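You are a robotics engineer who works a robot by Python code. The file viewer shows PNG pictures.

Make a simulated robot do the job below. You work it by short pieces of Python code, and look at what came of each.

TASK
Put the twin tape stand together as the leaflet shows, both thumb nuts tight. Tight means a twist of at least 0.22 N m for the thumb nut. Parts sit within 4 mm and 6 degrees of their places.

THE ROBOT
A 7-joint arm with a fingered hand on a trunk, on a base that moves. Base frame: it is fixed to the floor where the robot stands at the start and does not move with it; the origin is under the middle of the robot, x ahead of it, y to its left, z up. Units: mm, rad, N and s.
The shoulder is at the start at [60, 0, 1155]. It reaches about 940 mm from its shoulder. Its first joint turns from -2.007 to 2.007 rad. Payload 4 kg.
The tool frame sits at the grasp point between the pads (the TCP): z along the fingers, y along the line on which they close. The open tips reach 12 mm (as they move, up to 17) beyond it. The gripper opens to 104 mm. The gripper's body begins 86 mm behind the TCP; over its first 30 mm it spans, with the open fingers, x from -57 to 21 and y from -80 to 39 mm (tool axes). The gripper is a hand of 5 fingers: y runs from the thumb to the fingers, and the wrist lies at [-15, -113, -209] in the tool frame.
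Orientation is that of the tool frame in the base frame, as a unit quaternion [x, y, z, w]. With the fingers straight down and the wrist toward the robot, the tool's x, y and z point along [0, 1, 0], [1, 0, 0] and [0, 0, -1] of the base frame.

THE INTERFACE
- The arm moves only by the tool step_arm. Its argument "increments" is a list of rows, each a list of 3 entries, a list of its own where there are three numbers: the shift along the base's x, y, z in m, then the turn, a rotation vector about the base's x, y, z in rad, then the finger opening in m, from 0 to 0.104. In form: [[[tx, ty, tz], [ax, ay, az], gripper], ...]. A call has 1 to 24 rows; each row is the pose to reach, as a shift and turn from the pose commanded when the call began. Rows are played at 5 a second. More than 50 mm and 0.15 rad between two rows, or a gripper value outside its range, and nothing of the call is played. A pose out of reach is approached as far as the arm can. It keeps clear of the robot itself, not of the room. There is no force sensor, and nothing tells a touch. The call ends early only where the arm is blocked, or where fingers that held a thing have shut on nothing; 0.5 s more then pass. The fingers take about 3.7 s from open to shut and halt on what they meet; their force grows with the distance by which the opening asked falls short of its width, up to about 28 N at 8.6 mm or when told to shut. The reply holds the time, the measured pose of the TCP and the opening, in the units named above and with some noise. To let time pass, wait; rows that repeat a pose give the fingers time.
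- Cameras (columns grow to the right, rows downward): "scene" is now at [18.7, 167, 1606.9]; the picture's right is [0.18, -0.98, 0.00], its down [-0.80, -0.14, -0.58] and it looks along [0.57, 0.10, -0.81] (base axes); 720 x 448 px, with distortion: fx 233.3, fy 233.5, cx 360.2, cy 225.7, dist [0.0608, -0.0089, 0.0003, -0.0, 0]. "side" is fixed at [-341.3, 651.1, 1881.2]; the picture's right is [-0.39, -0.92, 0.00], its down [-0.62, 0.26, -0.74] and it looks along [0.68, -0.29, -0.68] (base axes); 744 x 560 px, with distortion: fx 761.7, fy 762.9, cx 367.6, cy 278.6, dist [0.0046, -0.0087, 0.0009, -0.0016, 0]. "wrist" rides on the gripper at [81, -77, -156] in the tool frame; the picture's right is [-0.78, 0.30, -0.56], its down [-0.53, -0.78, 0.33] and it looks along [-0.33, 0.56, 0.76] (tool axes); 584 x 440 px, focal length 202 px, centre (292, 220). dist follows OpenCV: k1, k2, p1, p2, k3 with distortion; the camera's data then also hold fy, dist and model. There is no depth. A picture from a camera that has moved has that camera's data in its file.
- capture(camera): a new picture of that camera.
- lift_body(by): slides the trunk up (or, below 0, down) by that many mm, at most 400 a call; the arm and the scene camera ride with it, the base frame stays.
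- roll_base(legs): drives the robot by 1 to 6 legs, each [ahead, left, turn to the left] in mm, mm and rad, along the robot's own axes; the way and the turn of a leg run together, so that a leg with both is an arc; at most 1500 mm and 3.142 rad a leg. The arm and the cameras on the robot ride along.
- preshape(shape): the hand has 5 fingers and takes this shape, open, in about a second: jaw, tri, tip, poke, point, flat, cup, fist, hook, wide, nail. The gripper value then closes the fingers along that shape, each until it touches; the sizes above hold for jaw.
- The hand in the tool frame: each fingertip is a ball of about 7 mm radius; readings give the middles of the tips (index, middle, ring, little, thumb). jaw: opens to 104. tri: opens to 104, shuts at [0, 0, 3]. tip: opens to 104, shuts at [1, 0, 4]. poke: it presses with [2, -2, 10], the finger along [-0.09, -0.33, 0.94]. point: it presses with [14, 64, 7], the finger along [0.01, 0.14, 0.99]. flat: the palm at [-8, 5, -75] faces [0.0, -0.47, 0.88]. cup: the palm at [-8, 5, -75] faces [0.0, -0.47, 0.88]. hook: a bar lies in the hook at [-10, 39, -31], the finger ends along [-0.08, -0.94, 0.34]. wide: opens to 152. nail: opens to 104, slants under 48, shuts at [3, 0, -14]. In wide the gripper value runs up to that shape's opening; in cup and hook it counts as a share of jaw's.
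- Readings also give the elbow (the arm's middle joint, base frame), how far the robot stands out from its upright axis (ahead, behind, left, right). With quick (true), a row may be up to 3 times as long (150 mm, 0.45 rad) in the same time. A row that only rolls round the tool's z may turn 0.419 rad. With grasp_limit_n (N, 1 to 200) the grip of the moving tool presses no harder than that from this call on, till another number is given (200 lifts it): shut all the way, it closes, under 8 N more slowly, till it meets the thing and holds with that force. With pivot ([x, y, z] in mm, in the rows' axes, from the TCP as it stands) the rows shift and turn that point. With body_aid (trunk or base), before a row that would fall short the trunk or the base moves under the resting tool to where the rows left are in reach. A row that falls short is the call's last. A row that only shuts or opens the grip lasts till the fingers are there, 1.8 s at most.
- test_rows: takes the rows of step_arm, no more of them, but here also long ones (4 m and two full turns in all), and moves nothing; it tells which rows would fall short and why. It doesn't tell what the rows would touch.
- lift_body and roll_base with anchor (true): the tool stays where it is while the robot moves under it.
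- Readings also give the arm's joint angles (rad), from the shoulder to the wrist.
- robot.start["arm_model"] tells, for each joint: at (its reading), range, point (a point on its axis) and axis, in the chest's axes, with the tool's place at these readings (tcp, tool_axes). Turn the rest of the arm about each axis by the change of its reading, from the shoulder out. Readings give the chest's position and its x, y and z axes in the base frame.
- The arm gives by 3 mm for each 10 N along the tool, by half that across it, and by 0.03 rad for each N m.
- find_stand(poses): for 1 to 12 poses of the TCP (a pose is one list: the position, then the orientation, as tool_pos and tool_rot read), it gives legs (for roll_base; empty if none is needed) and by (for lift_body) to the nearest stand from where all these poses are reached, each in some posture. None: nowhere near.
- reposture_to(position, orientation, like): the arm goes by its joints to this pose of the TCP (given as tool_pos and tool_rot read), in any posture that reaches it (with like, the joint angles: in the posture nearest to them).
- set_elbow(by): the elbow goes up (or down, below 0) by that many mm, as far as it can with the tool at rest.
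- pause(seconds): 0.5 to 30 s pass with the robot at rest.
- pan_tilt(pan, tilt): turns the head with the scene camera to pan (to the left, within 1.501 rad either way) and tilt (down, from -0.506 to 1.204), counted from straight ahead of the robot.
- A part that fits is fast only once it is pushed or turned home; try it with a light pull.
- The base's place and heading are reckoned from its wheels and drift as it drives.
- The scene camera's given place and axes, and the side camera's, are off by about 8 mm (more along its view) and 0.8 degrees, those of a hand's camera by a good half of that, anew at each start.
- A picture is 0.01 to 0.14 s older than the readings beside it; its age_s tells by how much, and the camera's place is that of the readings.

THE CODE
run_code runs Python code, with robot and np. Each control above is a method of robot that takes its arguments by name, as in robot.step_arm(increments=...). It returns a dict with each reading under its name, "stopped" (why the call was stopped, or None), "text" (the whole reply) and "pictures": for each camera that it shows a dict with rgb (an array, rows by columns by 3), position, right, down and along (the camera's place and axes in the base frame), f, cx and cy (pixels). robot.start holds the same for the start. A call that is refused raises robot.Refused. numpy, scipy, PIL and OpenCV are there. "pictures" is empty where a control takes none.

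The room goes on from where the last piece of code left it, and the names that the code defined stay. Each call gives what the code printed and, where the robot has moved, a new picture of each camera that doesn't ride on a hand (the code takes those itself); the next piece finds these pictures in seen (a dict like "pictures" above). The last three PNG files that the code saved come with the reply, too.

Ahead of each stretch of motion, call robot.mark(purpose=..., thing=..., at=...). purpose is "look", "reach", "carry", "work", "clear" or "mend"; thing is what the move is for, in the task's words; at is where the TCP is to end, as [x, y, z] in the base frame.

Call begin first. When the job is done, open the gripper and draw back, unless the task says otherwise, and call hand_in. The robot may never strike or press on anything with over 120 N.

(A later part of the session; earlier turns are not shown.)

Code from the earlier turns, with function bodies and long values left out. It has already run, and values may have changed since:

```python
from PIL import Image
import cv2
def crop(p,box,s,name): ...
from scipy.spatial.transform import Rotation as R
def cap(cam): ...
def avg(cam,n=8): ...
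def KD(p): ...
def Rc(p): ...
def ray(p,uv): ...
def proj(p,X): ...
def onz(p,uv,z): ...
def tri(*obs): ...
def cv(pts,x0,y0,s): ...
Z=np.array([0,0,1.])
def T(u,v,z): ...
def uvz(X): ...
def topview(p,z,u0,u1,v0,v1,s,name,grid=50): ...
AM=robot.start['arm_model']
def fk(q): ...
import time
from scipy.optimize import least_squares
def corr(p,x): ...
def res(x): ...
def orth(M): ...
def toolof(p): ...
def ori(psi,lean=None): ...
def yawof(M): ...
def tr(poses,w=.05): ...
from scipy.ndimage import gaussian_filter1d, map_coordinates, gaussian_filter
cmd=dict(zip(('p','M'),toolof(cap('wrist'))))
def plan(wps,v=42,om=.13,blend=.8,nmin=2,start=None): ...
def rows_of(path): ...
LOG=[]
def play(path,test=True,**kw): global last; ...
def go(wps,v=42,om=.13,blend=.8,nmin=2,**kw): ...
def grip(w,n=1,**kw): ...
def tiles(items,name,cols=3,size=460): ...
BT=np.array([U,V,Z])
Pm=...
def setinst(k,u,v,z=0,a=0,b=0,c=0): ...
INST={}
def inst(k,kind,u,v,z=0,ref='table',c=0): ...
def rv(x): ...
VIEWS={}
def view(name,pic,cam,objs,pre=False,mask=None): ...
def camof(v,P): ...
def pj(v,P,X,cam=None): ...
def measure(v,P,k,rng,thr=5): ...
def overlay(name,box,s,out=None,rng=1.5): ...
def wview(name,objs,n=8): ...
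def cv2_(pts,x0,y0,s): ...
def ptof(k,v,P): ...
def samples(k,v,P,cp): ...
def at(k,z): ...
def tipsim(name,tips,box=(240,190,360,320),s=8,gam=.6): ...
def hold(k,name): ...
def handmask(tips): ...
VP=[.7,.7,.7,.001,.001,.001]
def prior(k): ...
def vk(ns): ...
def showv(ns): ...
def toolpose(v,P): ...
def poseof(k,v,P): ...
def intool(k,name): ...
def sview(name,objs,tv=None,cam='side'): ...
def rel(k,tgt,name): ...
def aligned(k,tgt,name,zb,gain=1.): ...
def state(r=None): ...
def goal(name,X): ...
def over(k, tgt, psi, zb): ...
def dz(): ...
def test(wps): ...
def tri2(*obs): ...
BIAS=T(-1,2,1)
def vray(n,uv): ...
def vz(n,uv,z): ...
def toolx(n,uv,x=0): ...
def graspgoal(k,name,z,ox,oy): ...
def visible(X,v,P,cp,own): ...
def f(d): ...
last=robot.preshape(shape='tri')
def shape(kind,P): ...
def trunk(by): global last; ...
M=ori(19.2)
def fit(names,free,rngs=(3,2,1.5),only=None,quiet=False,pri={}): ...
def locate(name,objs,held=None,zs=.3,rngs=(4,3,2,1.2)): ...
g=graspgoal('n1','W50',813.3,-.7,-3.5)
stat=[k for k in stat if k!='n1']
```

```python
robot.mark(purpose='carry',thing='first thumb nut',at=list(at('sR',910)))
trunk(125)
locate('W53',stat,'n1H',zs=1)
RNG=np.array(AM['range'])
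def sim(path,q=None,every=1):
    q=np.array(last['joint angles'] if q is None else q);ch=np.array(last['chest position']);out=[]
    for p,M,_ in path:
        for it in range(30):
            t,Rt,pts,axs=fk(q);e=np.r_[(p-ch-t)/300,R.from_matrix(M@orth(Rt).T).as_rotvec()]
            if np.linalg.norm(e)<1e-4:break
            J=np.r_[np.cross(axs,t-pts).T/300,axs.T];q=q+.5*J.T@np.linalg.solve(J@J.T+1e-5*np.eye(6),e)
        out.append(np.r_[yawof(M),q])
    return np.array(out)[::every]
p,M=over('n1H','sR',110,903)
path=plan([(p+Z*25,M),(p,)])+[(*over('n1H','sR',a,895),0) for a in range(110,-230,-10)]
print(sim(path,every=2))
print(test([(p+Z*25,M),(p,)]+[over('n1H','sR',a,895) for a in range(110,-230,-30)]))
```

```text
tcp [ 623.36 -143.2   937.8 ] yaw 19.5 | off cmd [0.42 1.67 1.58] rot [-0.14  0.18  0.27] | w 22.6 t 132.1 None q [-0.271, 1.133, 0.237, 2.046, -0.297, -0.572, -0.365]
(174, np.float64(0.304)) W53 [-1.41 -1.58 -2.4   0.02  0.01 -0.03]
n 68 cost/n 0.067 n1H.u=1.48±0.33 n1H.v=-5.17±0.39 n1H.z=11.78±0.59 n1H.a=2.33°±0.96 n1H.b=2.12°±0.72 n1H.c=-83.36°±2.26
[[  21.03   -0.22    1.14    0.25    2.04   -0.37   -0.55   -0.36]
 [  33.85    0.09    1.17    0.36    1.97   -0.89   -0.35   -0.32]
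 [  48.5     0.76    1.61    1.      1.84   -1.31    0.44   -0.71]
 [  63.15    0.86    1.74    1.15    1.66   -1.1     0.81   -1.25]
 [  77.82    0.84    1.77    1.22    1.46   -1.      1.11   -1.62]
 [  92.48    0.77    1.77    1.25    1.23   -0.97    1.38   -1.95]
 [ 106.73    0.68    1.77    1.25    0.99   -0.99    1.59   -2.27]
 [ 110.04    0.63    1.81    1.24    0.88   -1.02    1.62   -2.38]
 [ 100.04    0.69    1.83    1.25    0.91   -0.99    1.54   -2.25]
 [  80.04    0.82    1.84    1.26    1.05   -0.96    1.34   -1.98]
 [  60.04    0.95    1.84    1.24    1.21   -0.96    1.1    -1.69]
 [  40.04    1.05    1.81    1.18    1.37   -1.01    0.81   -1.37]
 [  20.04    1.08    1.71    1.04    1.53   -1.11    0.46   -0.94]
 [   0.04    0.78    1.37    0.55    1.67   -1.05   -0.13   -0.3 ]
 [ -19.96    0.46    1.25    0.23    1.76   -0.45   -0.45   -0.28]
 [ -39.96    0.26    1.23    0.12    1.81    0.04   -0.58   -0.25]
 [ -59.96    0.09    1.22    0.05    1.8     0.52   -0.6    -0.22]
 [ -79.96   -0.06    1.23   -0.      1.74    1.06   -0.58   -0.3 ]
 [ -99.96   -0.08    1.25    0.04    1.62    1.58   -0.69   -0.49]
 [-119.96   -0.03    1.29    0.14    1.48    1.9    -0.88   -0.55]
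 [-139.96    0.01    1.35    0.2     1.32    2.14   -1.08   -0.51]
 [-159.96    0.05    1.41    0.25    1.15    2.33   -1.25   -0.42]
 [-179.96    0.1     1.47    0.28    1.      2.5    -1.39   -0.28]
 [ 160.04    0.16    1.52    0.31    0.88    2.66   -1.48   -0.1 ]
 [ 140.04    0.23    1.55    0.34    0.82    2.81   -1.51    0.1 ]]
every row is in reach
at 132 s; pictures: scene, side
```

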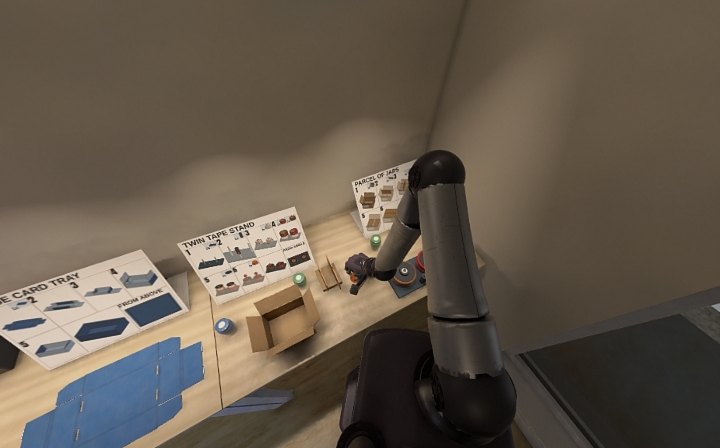

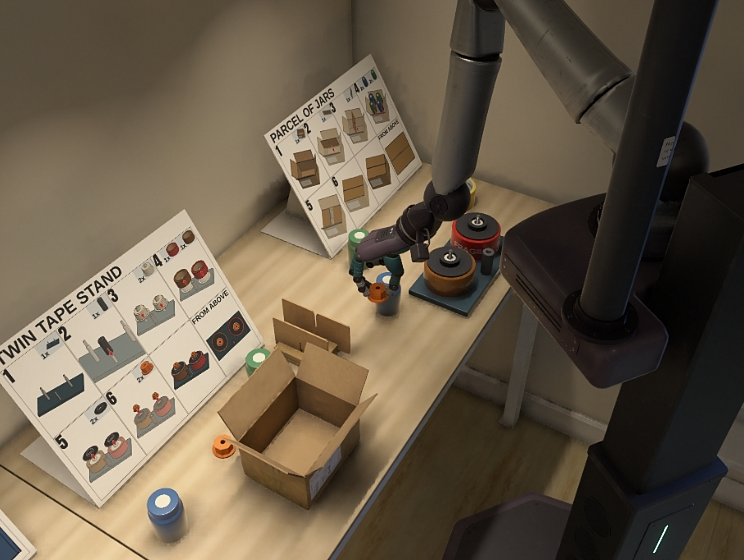

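```python
Pm['n1H.a']*=.6;Pm['n1H.b']*=.7
p,M=over('n1H','sR',100,905);p=p-BIAS
go([(p+Z*20,M),(p,)],blend=.6,om=.14)
locate('W54',stat,'n1H',zs=.5);rel('n1H','sR','W54')
sview('S54',['pl','roP','bL','rR','dL','dR','hR','hL','sR','sL','n1H'],'W54')
overlay('W54',(100,60,500,420),3.2,'a.png');overlay('S54',(430,180,530,280),9,'b.png');overlay('W54',(230,215,330,315),10,'c.png')
```

```text
tcp [ 571.91 -477.81  918.8 ] yaw 100.1 | off cmd [-1.14  0.94  2.87] rot [0.33 0.05 0.11] | w 22.6 t 135.3 None q [0.684, 1.775, 1.197, 0.953, -0.937, 1.513, -2.238]
(411, np.float64(0.336)) W54 [-2.57 -6.11 -1.61 -0.03 -0.06 -0.05]
n 69 cost/n 0.090 n1H.u=2.05±0.33 n1H.v=-5.42±0.38 n1H.z=11.65±0.43 n1H.a=2.34°±1.14 n1H.b=2.39°±0.93 n1H.c=-84.71°±2.42
n1H bottom [ 564.79 -483.24  906.73] target-bottom [  6.94   1.48 -91.62] lean(deg,u,v) [0.97 0.64] true tcp [ 565.68 -477.98  918.6 ]
at 135 s; pictures: scene, side, a.png, b.png, c.png
```

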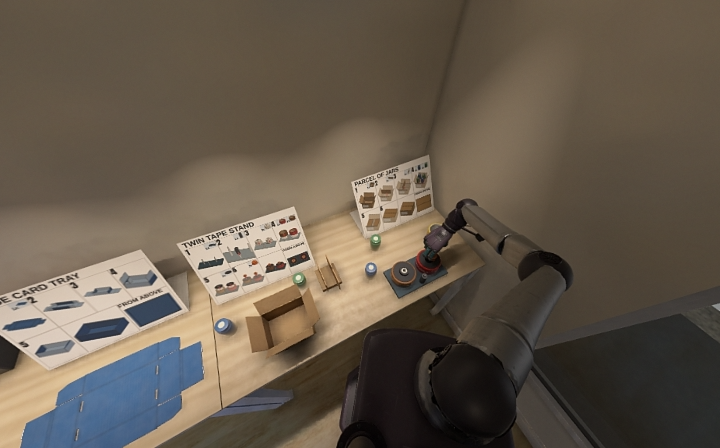

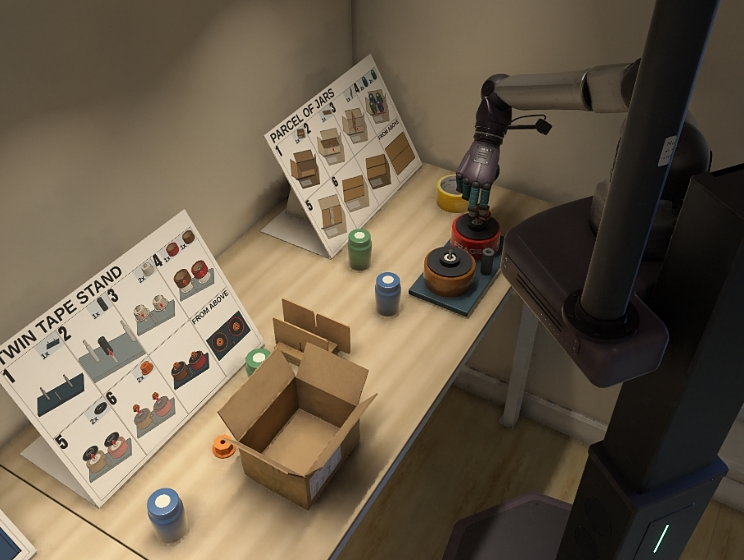

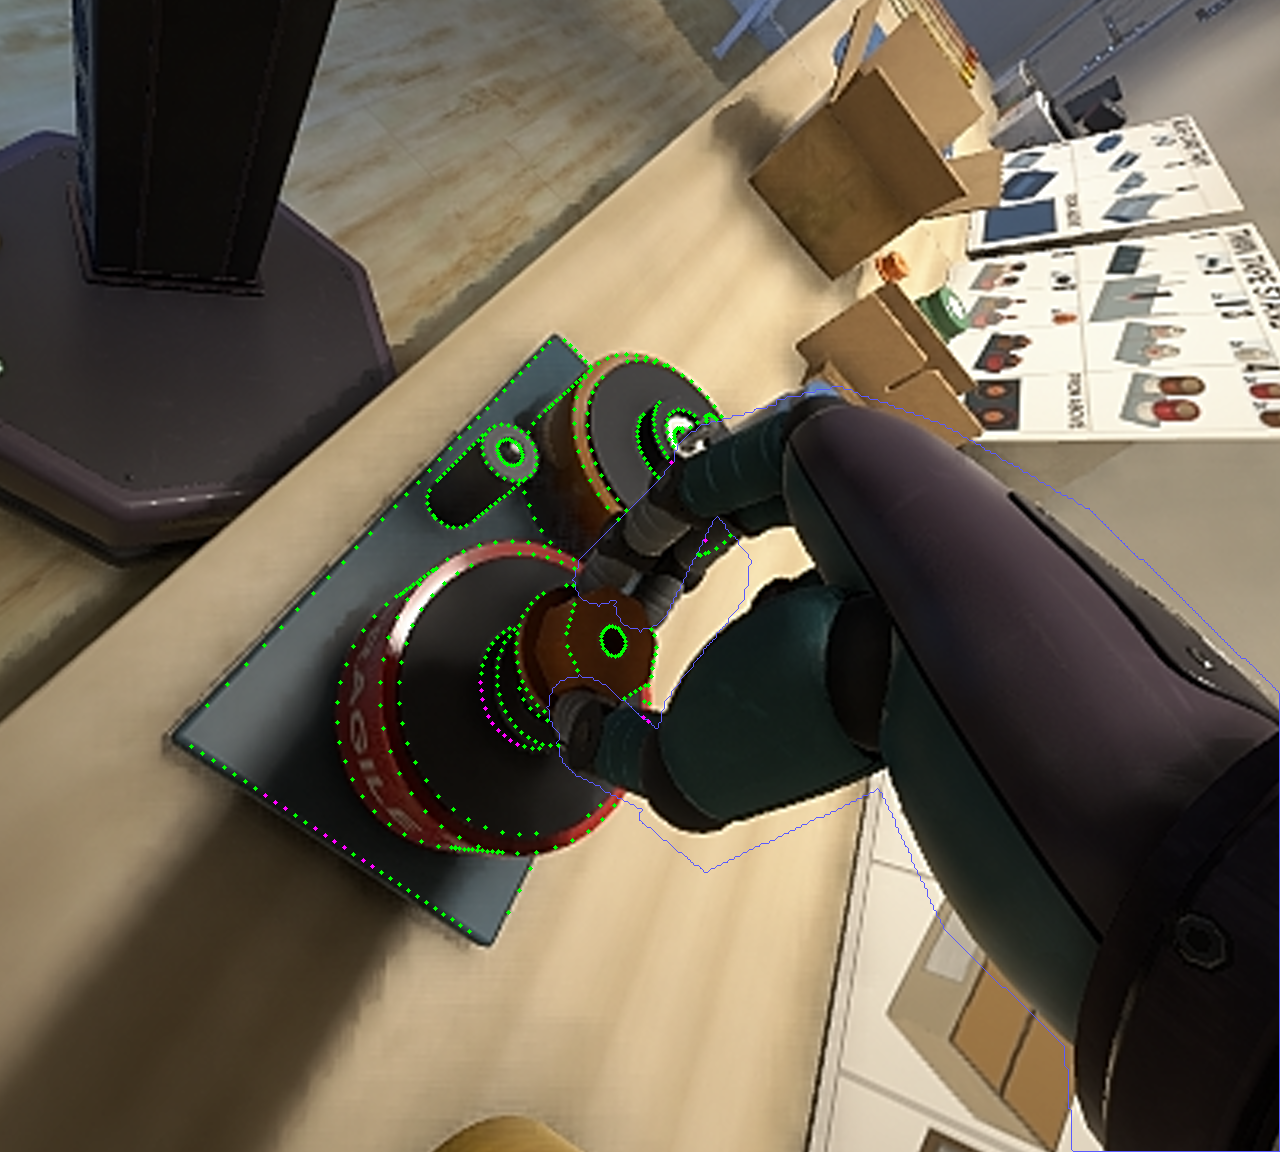

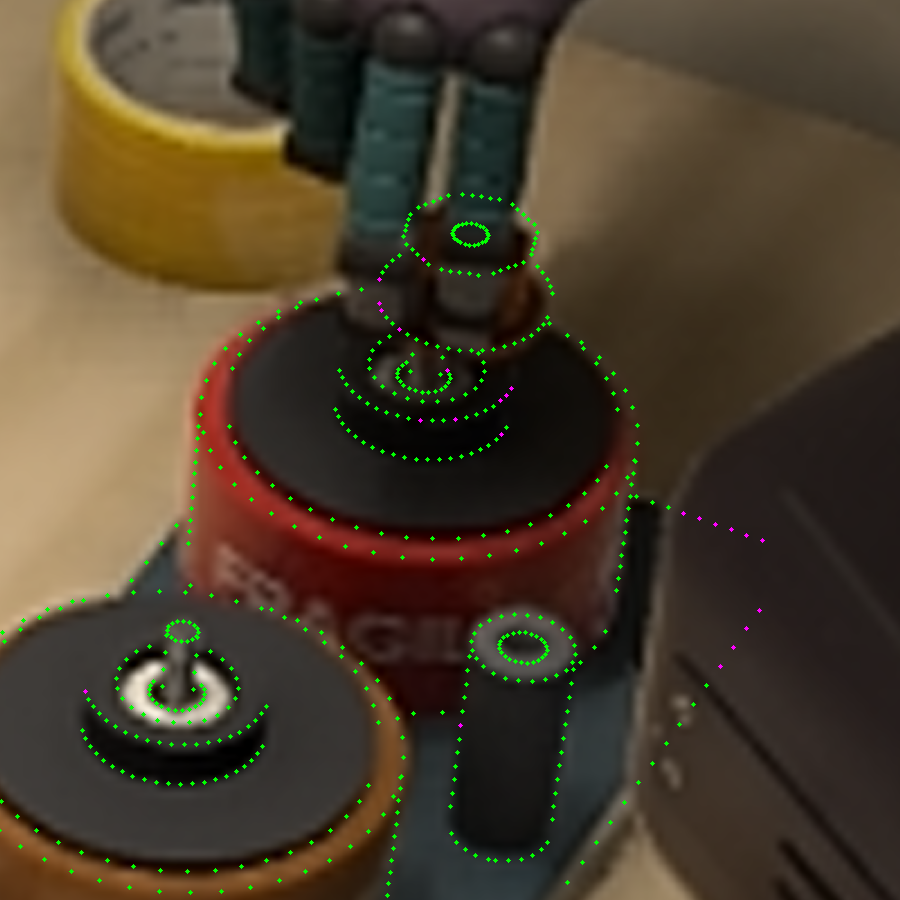

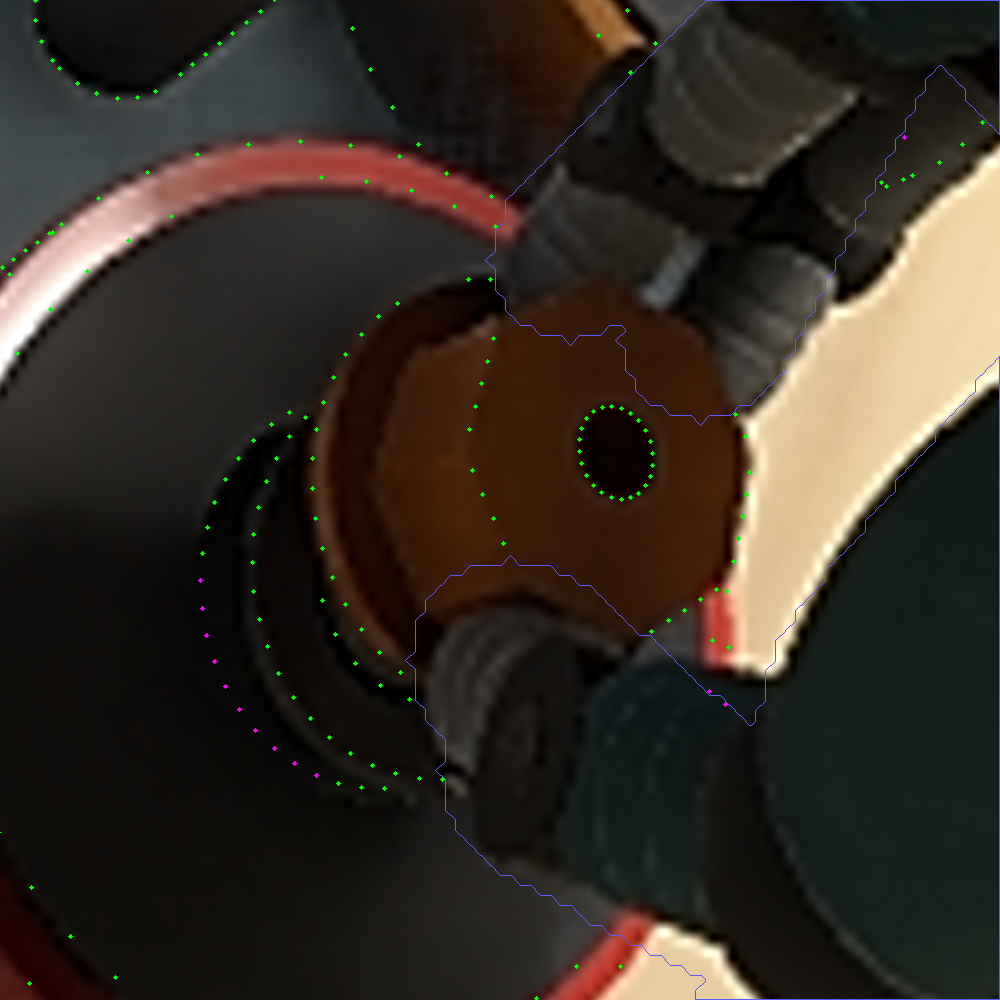

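```python
def logof(n):
    v=VIEWS[n];i=np.argmin([np.linalg.norm(uvz(r['tool_pos'])-v['tool'][0])+100*np.linalg.norm(BT@c['M']-v['tool'][1]) for c,r in LOG]);return LOG[i]
save=dict(Pm)
for n in['W2','W5','W8','W9','W12','W16','W17','W21','W24','W28','W34','W37','W41','W44','W47','W50','W53','W54']:
    v=VIEWS[n];objs=[k for k in v['objs'] if not k.endswith('H')]
    c=fit([n],vk([n]),only=objs,quiet=True,rngs=(2,1.2,1.2),pri={k:(0,s) for k,s in zip(vk([n]),[6,6,6,.008,.008,.008])})
    tp,tM=toolpose(v,Pm);cm,r=logof(n)
    print(n,c[1],'psi %.0f'%yawof(cm['M']),'true-cmd',tp-uvz(cm['p']),'true-read',tp-uvz(r['tool_pos']),'rot-cmd',np.degrees(R.from_matrix(tM@(BT@cm['M']).T).as_rotvec()),'rot-cam',np.degrees(R.from_matrix(tM@v['tool'][1].T).as_rotvec()))
rel('n1H','sR','W54')
overlay('W54',(130,140,400,380),5,'a.png')
```

```text
W2 0.143 psi -60 true-cmd [-0.8  -0.7  -0.12] true-read [-1.3  -0.79 -0.92] rot-cmd [-0.1   0.08  0.23] rot-cam [ 0.1  -0.07 -0.08]
W5 0.144 psi -30 true-cmd [-0.73  0.94  2.03] true-read [-1.63 -0.24  0.13] rot-cmd [-0.1  -0.02 -0.09] rot-cam [ 0.   -0.04  0.09]
W8 0.168 psi -30 true-cmd [-1.16  1.53  3.57] true-read [-1.69  0.51 -1.08] rot-cmd [-0.25 -0.24 -0.08] rot-cam [ 0.03  0.09 -0.06]
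W9 0.147 psi -55 true-cmd [-1.6   0.24  0.46] true-read [-1.01 -1.45 -1.74] rot-cmd [-0.13  0.19 -0.16] rot-cam [-0.13 -0.04 -0.01]
W12 0.219 psi -15 true-cmd [-1.63  2.24  0.05] true-read [-1.94  0.72 -0.4 ] rot-cmd [0.2  0.11 0.25] rot-cam [0.11 0.21 0.04]
W16 0.204 psi -15 true-cmd [-1.06  1.18  1.07] true-read [-1.25  1.25 -1.17] rot-cmd [0.01 0.11 0.18] rot-cam [0.14 0.05 0.12]
W17 0.155 psi -20 true-cmd [-0.41  3.23  0.71] true-read [-1.75  1.11 -1.19] rot-cmd [-0.34  0.12  0.21] rot-cam [-0.08  0.07  0.08]
W21 0.139 psi -3 true-cmd [-2.05  2.72  1.12] true-read [-1.74  0.52 -0.95] rot-cmd [-0.19 -0.03  0.25] rot-cam [-0.07  0.01  0.06]
W24 0.131 psi -33 true-cmd [-1.26  2.4   1.3 ] true-read [ 0.43  0.83 -1.9 ] rot-cmd [-0.    0.08  0.22] rot-cam [-0.11  0.08 -0.06]
W28 0.164 psi -0 true-cmd [-1.17  2.47  0.34] true-read [-1.89  2.36 -0.66] rot-cmd [-0.1   0.11  0.03] rot-cam [-0.09 -0.   -0.09]
W34 0.275 psi -3 true-cmd [-1.29  0.96  1.61] true-read [-0.6   2.04 -1.12] rot-cmd [ 0.17  0.37 -0.22] rot-cam [ 0.3   0.31 -0.02]
W37 0.291 psi -15 true-cmd [-1.16  1.24  0.52] true-read [-1.66 -0.77 -2.58] rot-cmd [ 0.55 -0.41  0.31] rot-cam [ 0.36 -0.36 -0.07]
W41 0.26 psi -10 true-cmd [-0.8   2.69  0.83] true-read [-1.35  0.26 -1.02] rot-cmd [ 0.03  0.13 -0.16] rot-cam [ 0.08  0.13 -0.14]
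W44 0.122 psi -10 true-cmd [-0.68  4.11  0.04] true-read [-2.66  2.53 -0.16] rot-cmd [0.06 0.21 0.11] rot-cam [ 0.12 -0.02  0.15]
W47 0.191 psi -10 true-cmd [-1.93  3.57  1.97] true-read [-2.49  1.63 -0.31] rot-cmd [-0.14  0.07  0.17] rot-cam [-0.03 -0.01  0.  ]
W50 0.188 psi 19 true-cmd [-2.3   6.15  2.04] true-read [-2.51  4.2  -0.16] rot-cmd [-0.15  0.27  0.28] rot-cam [-0.05  0.28  0.18]
W53 0.227 psi 19 true-cmd [-0.13  2.84 93.68] true-read [-0.33  0.88 91.48] rot-cmd [ 0.32  0.34 -0.1 ] rot-cam [ 0.41  0.23 -0.21]
W54 0.267 psi 100 true-cmd [-7.9   1.13  1.55] true-read [-6.76  0.19 -1.32] rot-cmd [ 0.8  -0.19 -0.24] rot-cam [ 0.42 -0.42 -0.25]
n1H bottom [ 564.33 -482.8   905.58] target-bottom [  7.4    1.04 -90.47] lean(deg,u,v) [0.54 0.29] true tcp [ 565.14 -477.62  917.48]
at 135 s; pictures: a.png
```

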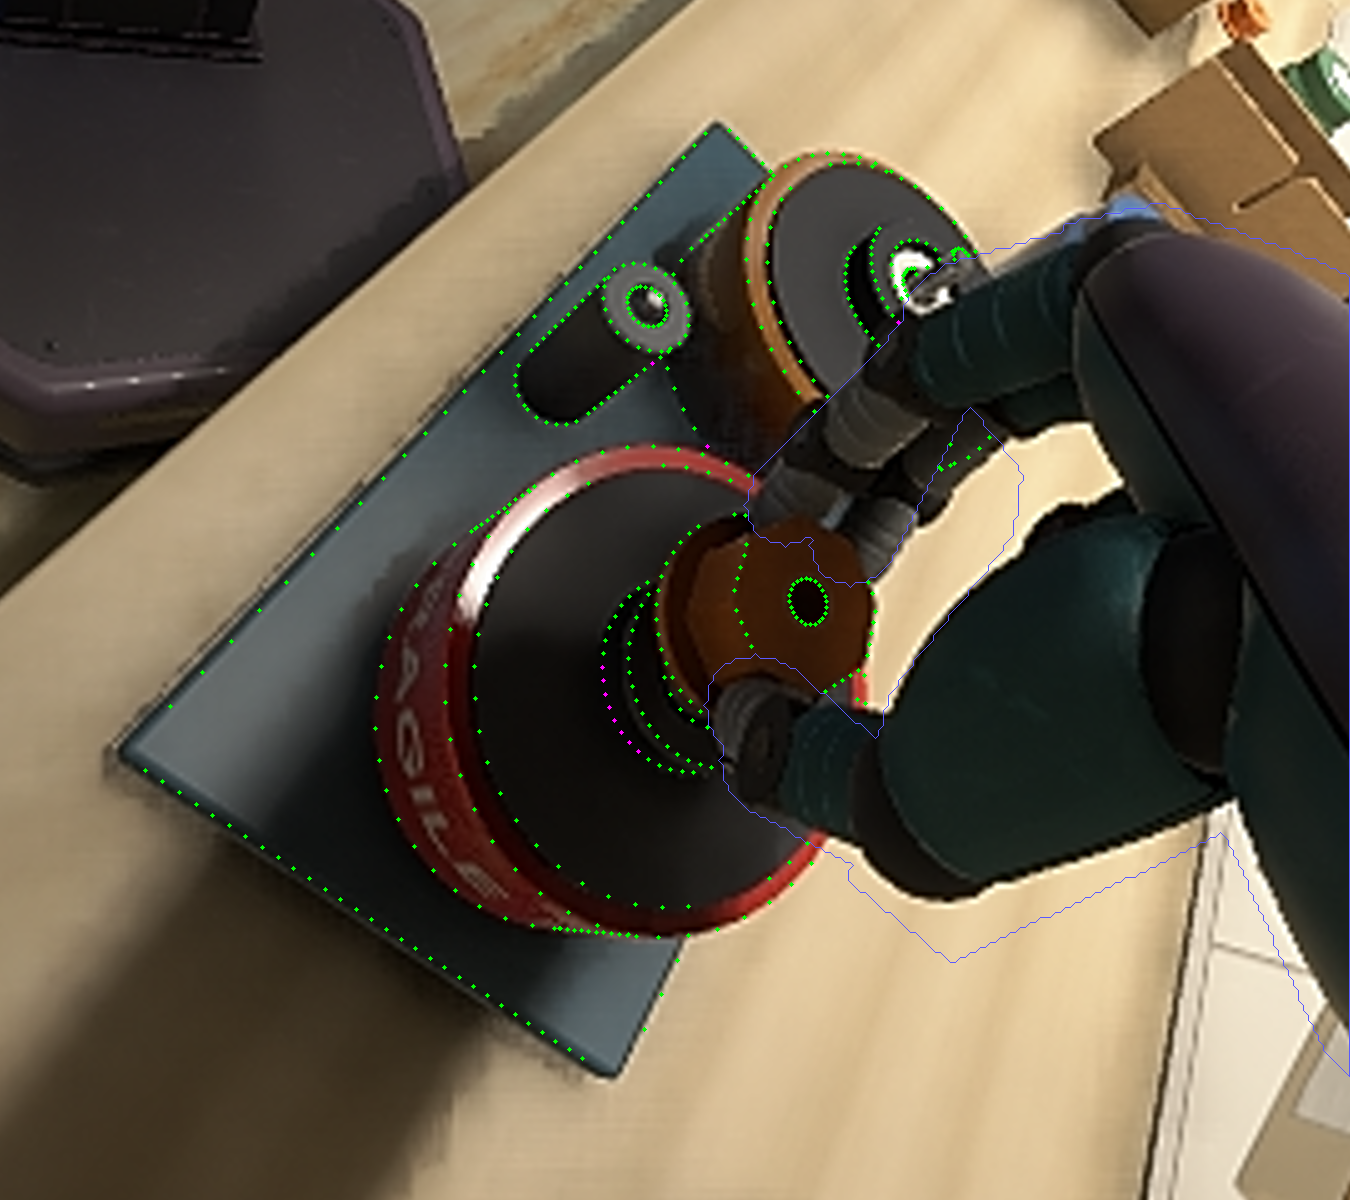

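```python
VP[:]=[4,4,4,.003,.003,.003]
_measure=measure
def measure(v,P,k,rng,thr=5):
    if 'img' not in v:
        a=v['pic']['rgb'].astype(float);v['img']=gaussian_filter(255*(a/255)**.75,(.5,.5,0)).astype(np.float32)
    cam=camof(v,P);X,Tn=samples(k,v,P,cam[0]);a=pj(v,P,X,cam);t=pj(v,P,X+.1*Tn,cam)-a;t/=np.linalg.norm(t,axis=1)[:,None]+1e-12;n=np.c_[-t[:,1],t[:,0]]
    H,W=v['im'].shape[:2];ok=visible(X,v,P,cam[0],k)&(a[:,0]>3)&(a[:,0]<W-4)&(a[:,1]>3)&(a[:,1]<H-4)&((X-cam[0])@cam[1][2]>20)
    if v['mask'] is not None:
        ai=np.clip(np.round(a),0,[W-1,H-1]).astype(int);ok&=v['mask'][ai[:,1],ai[:,0]]==0
    vis=ok.copy()
    s=np.arange(-rng-.6,rng+.61,.1);pts=np.clip(a,-50,2000)[:,None]+s[None,:,None]*n[:,None]
    pr=cv2.remap(v['img'],pts[...,0].astype(np.float32),pts[...,1].astype(np.float32),cv2.INTER_CUBIC)
    G=gaussian_filter1d(pr,2,axis=1,order=1,mode='nearest')*10;g=np.linalg.norm(G,axis=2)
    if k=='pl':
        out=X-[P['pl.u'],P['pl.v'],0];out[:,2]=0;out-=Tn*(out*Tn).sum(1)[:,None];sg=np.sign(((pj(v,P,X+out*.002,cam)-a)*n).sum(1))
        g=np.maximum(0,(2.5*G[...,0]-1.5*G[...,2])*sg[:,None])
    pk=np.zeros_like(g,bool);pk[:,6:-6]=(g[:,6:-6]>=g[:,5:-7])&(g[:,6:-6]>g[:,7:-5])
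    sc=g*pk*np.exp(-.5*(s/(rng*.6))**2);i=sc.argmax(1);j=np.arange(len(i));ok&=(sc[j,i]>0)&(g[j,i]>thr)
    return dict(ok=ok,vis=vis,a=a,m=a+s[i][:,None]*n,n=n,w=np.clip(g[j,i]/35,.2,1)*(.5 if k=='pl' else 1))
Pm['b.rt']=51.;Pm['b.zb']=.5;_shape5=shape
def shape(kind,P):
    if kind in('red','brown'):return [(P['b.r'],P['b.zb'],P['b.h']-.7,'fbs'),(P['b.rt'],P['b.h']-.7,P['b.h'],'n')],[(P['t.ri'],P['b.h']),(P['t.rc'],P['b.h'])]
    return _shape5(kind,P)
ws=['W1','W5','W8','W12','W16','W21','W23','W28','W34','W36','W37','W41','W43','W47','W49','W54']
own=['pl','sL','sR','hL','hR','bL','rR','dL','dR','roP','jb','jg']
t0=time.time();Pm['s.h2']=83
fr=['sL.u','sL.v','sR.u','sR.v','s.h2','s.r2','s.r','roP.u','roP.v','roP.z','pl.L','pl.W','pl.B','pl.u','pl.v','pl.a','b.r','b.rt','b.zb','t.ri','t.rc']+[k+'.'+a for k in('hL','hR','bL','rR','dL','dR') for a in 'uvz']
for it in range(3):
    for n in ws:fit([n],vk([n]),only=own,quiet=True,rngs=(2,1.2))
    fit(ws+['S0'],fr,only=own,rngs=(1.5,),quiet=it<2)
print(time.time()-t0)
print(fit(['W54'],vk(['W54']),only=own,quiet=True,rngs=(2,1.2)));fit(['W54'],['n1H.'+a for a in 'uvzabc'],only=['n1H'],pri={'n1H.z':(11.9,.4)})
rel('n1H','sR','W54')
overlay('W54',(130,140,400,380),5,'a.png');overlay('W37',(0,90,240,330),5,'b.png')
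```

```text
n 5335 cost/n 0.248 sL.u=571.35±0.04 sL.v=-349.56±0.03 sR.u=571.79±0.07 sR.v=-482.19±0.07 s.h2=83.69±0.08 s.r2=3.38±0.02 s.r=5.98±0.03 roP.u=515.55±0.02 roP.v=-415.93±0.03 roP.z=0.84±0.08 pl.L=129.63±0.08 pl.W=66.37±0.06 pl.B=2.95±0.47 pl.u=563.18±0.06 pl.v=-415.55±0.07 pl.a=0.21°±0.03 b.r=51.90±0.04 b.rt=51.84±0.03 b.zb=-2.02±0.38 t.ri=38.04±0.03 t.rc=41.36±0.03 hL.u=571.20±0.08 hL.v=-349.53±0.07 hL.z=0.82±0.20 hR.u=572.30±0.06 hR.v=-482.36±0.06 hR.z=0.66±0.14 bL.u=570.84±0.04 bL.v=-349.20±0.03 bL.z=4.93±0.10 rR.u=572.64±0.05 rR.v=-481.43±0.04 rR.z=4.85±0.12 dL.u=570.77±0.28 dL.v=-353.02±1.18 dL.z=56.28±1.02 dR.u=572.23±0.11 dR.v=-482.18±0.13 dR.z=52.87±0.21
18.562016487121582
(410, np.float64(0.211))
n 68 cost/n 0.158 n1H.u=1.86±0.29 n1H.v=-5.56±0.36 n1H.z=11.81±0.36 n1H.a=3.16°±1.16 n1H.b=2.17°±0.85 n1H.c=-84.71°±2.31
n1H bottom [ 565.15 -482.4   904.89] target-bottom [  6.64   0.21 -89.78] lean(deg,u,v) [0.49 1.21] true tcp [ 565.81 -477.08  916.93]
at 135 s; pictures: a.png, b.png
```

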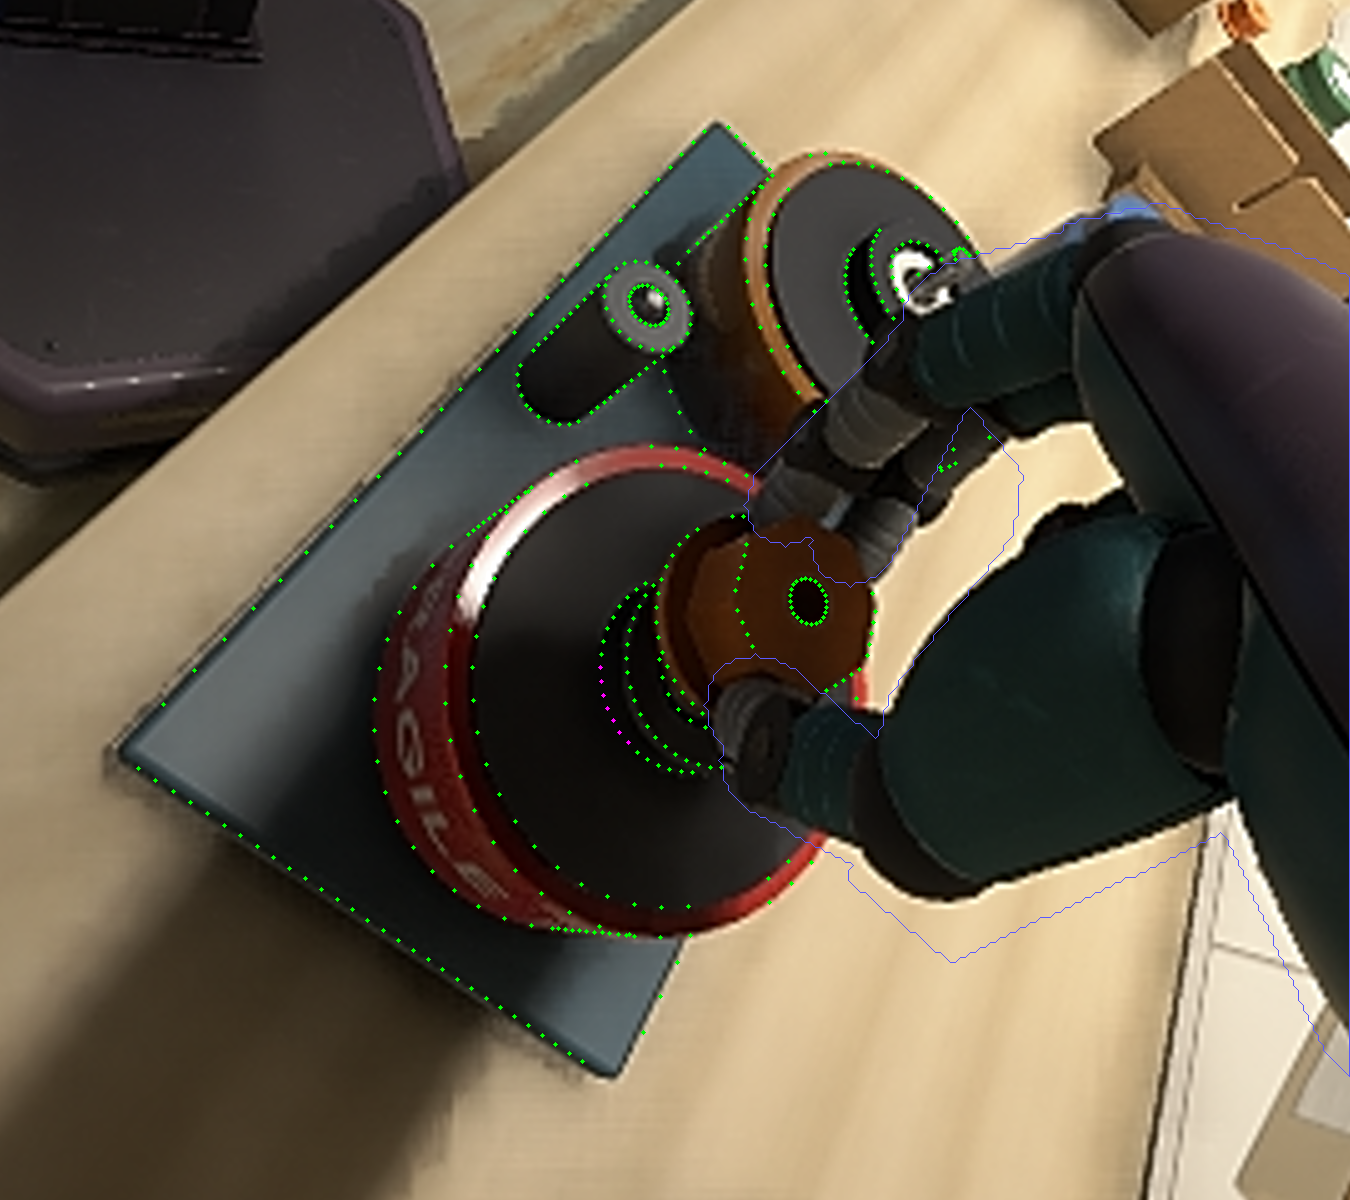

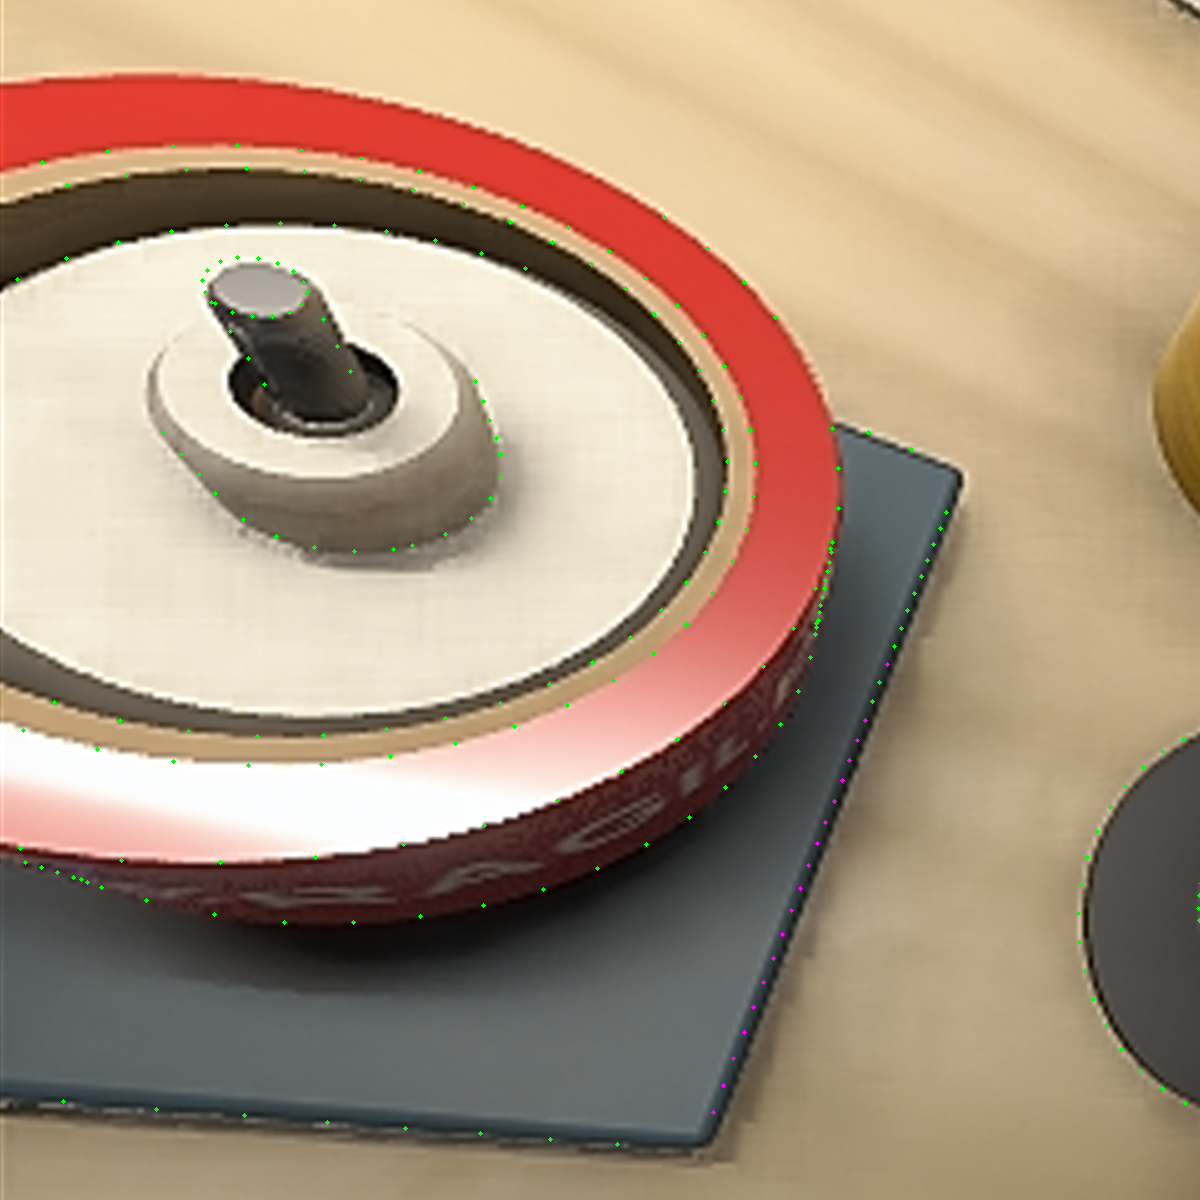

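```python
setinst('dL',571.1,-349.4,53);Pm['s.h2']=83.2;Pm['s.r2']=3.6
Pm['n1H.a']=np.radians(2.5);Pm['n1H.v']=-5.35;Pm['n1H.u']=1.75
def locate(name,objs,held=None,zs=.3,rngs=(4,3,2,1.2),init=None):
    prev=[n for n in VIEWS if n.startswith('W') and n!=name][-1]
    wview(name,objs+([held] if held else []));VIEWS[name]['cmd']=dict(cmd);VIEWS[name]['read']=last
    ks=vk([name]);best=None
    for m in([Pm[k] for k in vk([prev])][:3],[-1.5,-.3,-.8])+((init,) if init is not None else ()):
        Pm.update(zip(ks,list(m)+[0,0,0]))
        try:
            fit([name],ks[:3],only=objs,quiet=True,rngs=(6,5,4));c=fit([name],ks,only=objs,quiet=True,rngs=rngs[1:])
        except ValueError:continue
        sc=c[0]*(.8-c[1])
        if best is None or sc>best[0]:best=(sc,c,[Pm[k] for k in ks])
    if best:Pm.update(zip(ks,best[2]));print(best[1][0],best[1][1],end=' ');showv([name])
    else:print('no landmarks')
    if held:fit([name],[held+'.'+a for a in ('uvzabc' if INST[held][0]=='nut' else 'uvzab')],only=[held],pri={held+'.z':(Pm[held+'.z'],zs)},rngs=rngs)
    tp,tM=toolpose(VIEWS[name],Pm);print('   true-cmd',tp-uvz(cmd['p']),'rot',np.degrees(R.from_matrix(tM@(BT@cmd['M']).T).as_rotvec()))
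def gam(a,g=.65):return (255*(a/255.)**g).astype(np.uint8)
p,M=aligned('n1H','sR','W54',901)
go([(p,M)],v=6)
locate('W55',stat,'n1H',zs=.4);rel('n1H','sR','W55')
sview('S55',['roP','rR','dR','n1H'],'W55')
Image.fromarray(gam(np.hstack([overlay('S55',(448,190,508,250),14),overlay('W55',(230,215,335,320),8)]))).save('a.png')
```

```text
n1H bottom [ 565.23 -482.17  904.9 ] target-bottom [  6.56  -0.02 -89.79] lean(deg,u,v) [0.6  0.56] true tcp [ 565.81 -477.08  916.93]
tcp [ 578.65 -477.91  912.3 ] yaw 100.0 | off cmd [-0.83  0.98  0.21] rot [-0.13  0.05 -0.05] | w 22.6 t 136.3 None q [0.665, 1.787, 1.201, 0.922, -0.932, 1.508, -2.253]
435 0.242 W55 [-2.65 -5.26  1.06 -0.05 -0.    0.07]
n 68 cost/n 0.087 n1H.u=2.07±0.29 n1H.v=-5.55±0.36 n1H.z=11.74±0.36 n1H.a=3.06°±1.16 n1H.b=2.63°±0.95 n1H.c=-83.49°±2.58
   true-cmd [-6.66  2.41 -0.12] rot [ 0.03  0.1  -0.1 ]
n1H bottom [ 572.09 -481.83  899.99] target-bottom [ -0.3   -0.36 -84.88] lean(deg,u,v) [0.35 1.25] true tcp [ 572.82 -476.47  911.97]
at 136 s; pictures: scene, side, a.png
```

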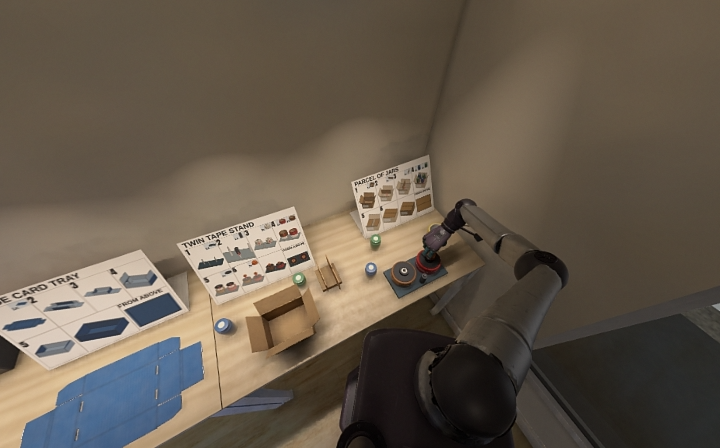

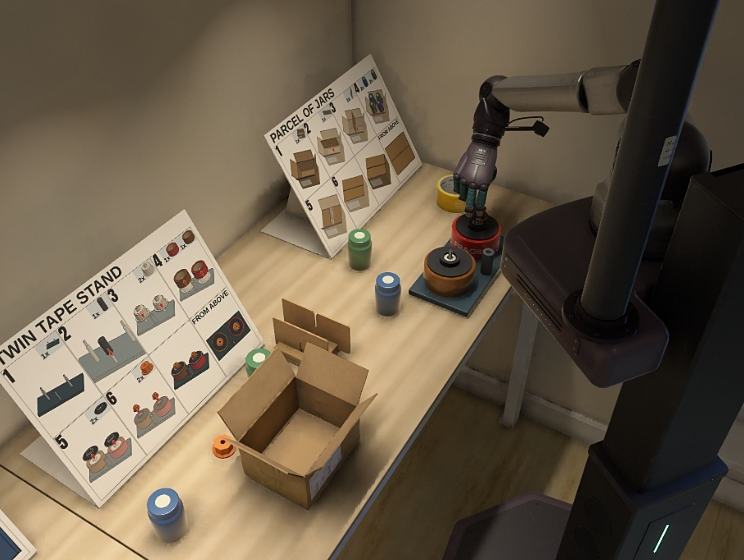

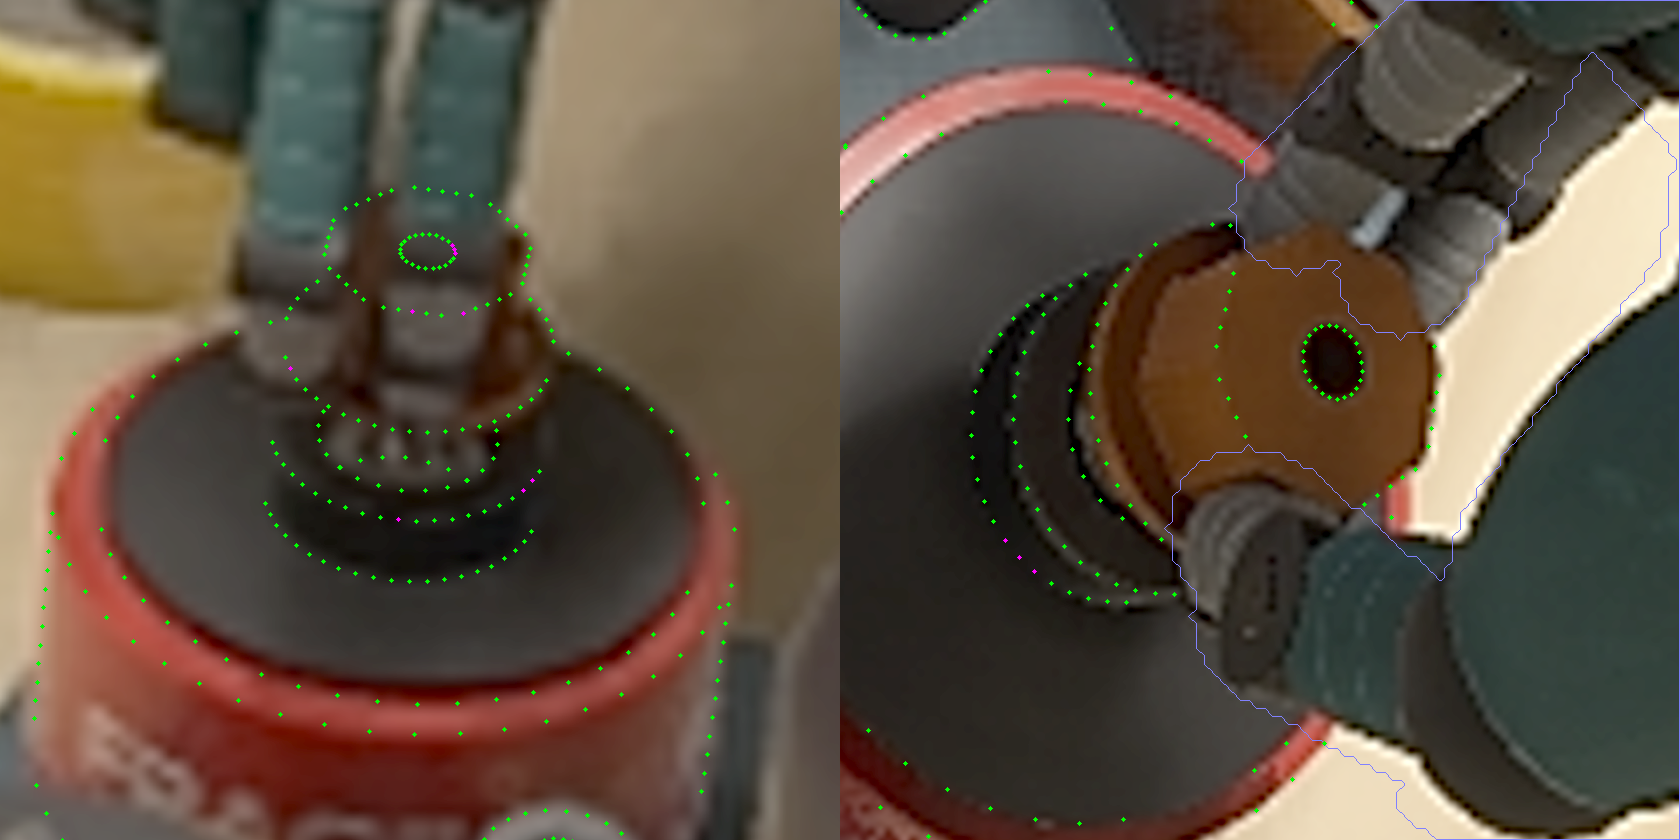

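```python
go([(cmd['p']+T(-.2,-.3,-6),)],v=3)
locate('W56',stat,'n1H',zs=1);rel('n1H','sR','W56')
sview('S56',['roP','rR','dR','n1H'],'W56')
Image.fromarray(gam(np.hstack([overlay('S56',(448,190,508,250),14),overlay('W56',(230,215,335,320),8)]))).save('a.png')
```

```text
tcp [ 579.54 -479.06  907.5 ] yaw 100.0 | off cmd [0.26 0.13 1.41] rot [-0.16 -0.07 -0.05] | w 23.1 t 137.7 None q [0.658, 1.796, 1.196, 0.908, -0.934, 1.504, -2.262]
423 0.223 W56 [-3.36 -5.    0.56 -0.14 -0.17 -0.1 ]
n 70 cost/n 0.094 n1H.u=2.06±0.38 n1H.v=-5.77±0.39 n1H.z=10.86±0.61 n1H.a=3.86°±0.98 n1H.b=3.98°±0.87 n1H.c=-83.40°±2.65
   true-cmd [-6.71  1.82  0.3 ] rot [ 0.07  0.01 -0.14]
n1H bottom [ 571.88 -482.97  895.27] target-bottom [ -0.09   0.78 -80.17] lean(deg,u,v) [1.45 2.23] true tcp [ 572.57 -477.36  906.39]
at 138 s; pictures: scene, side, a.png
```

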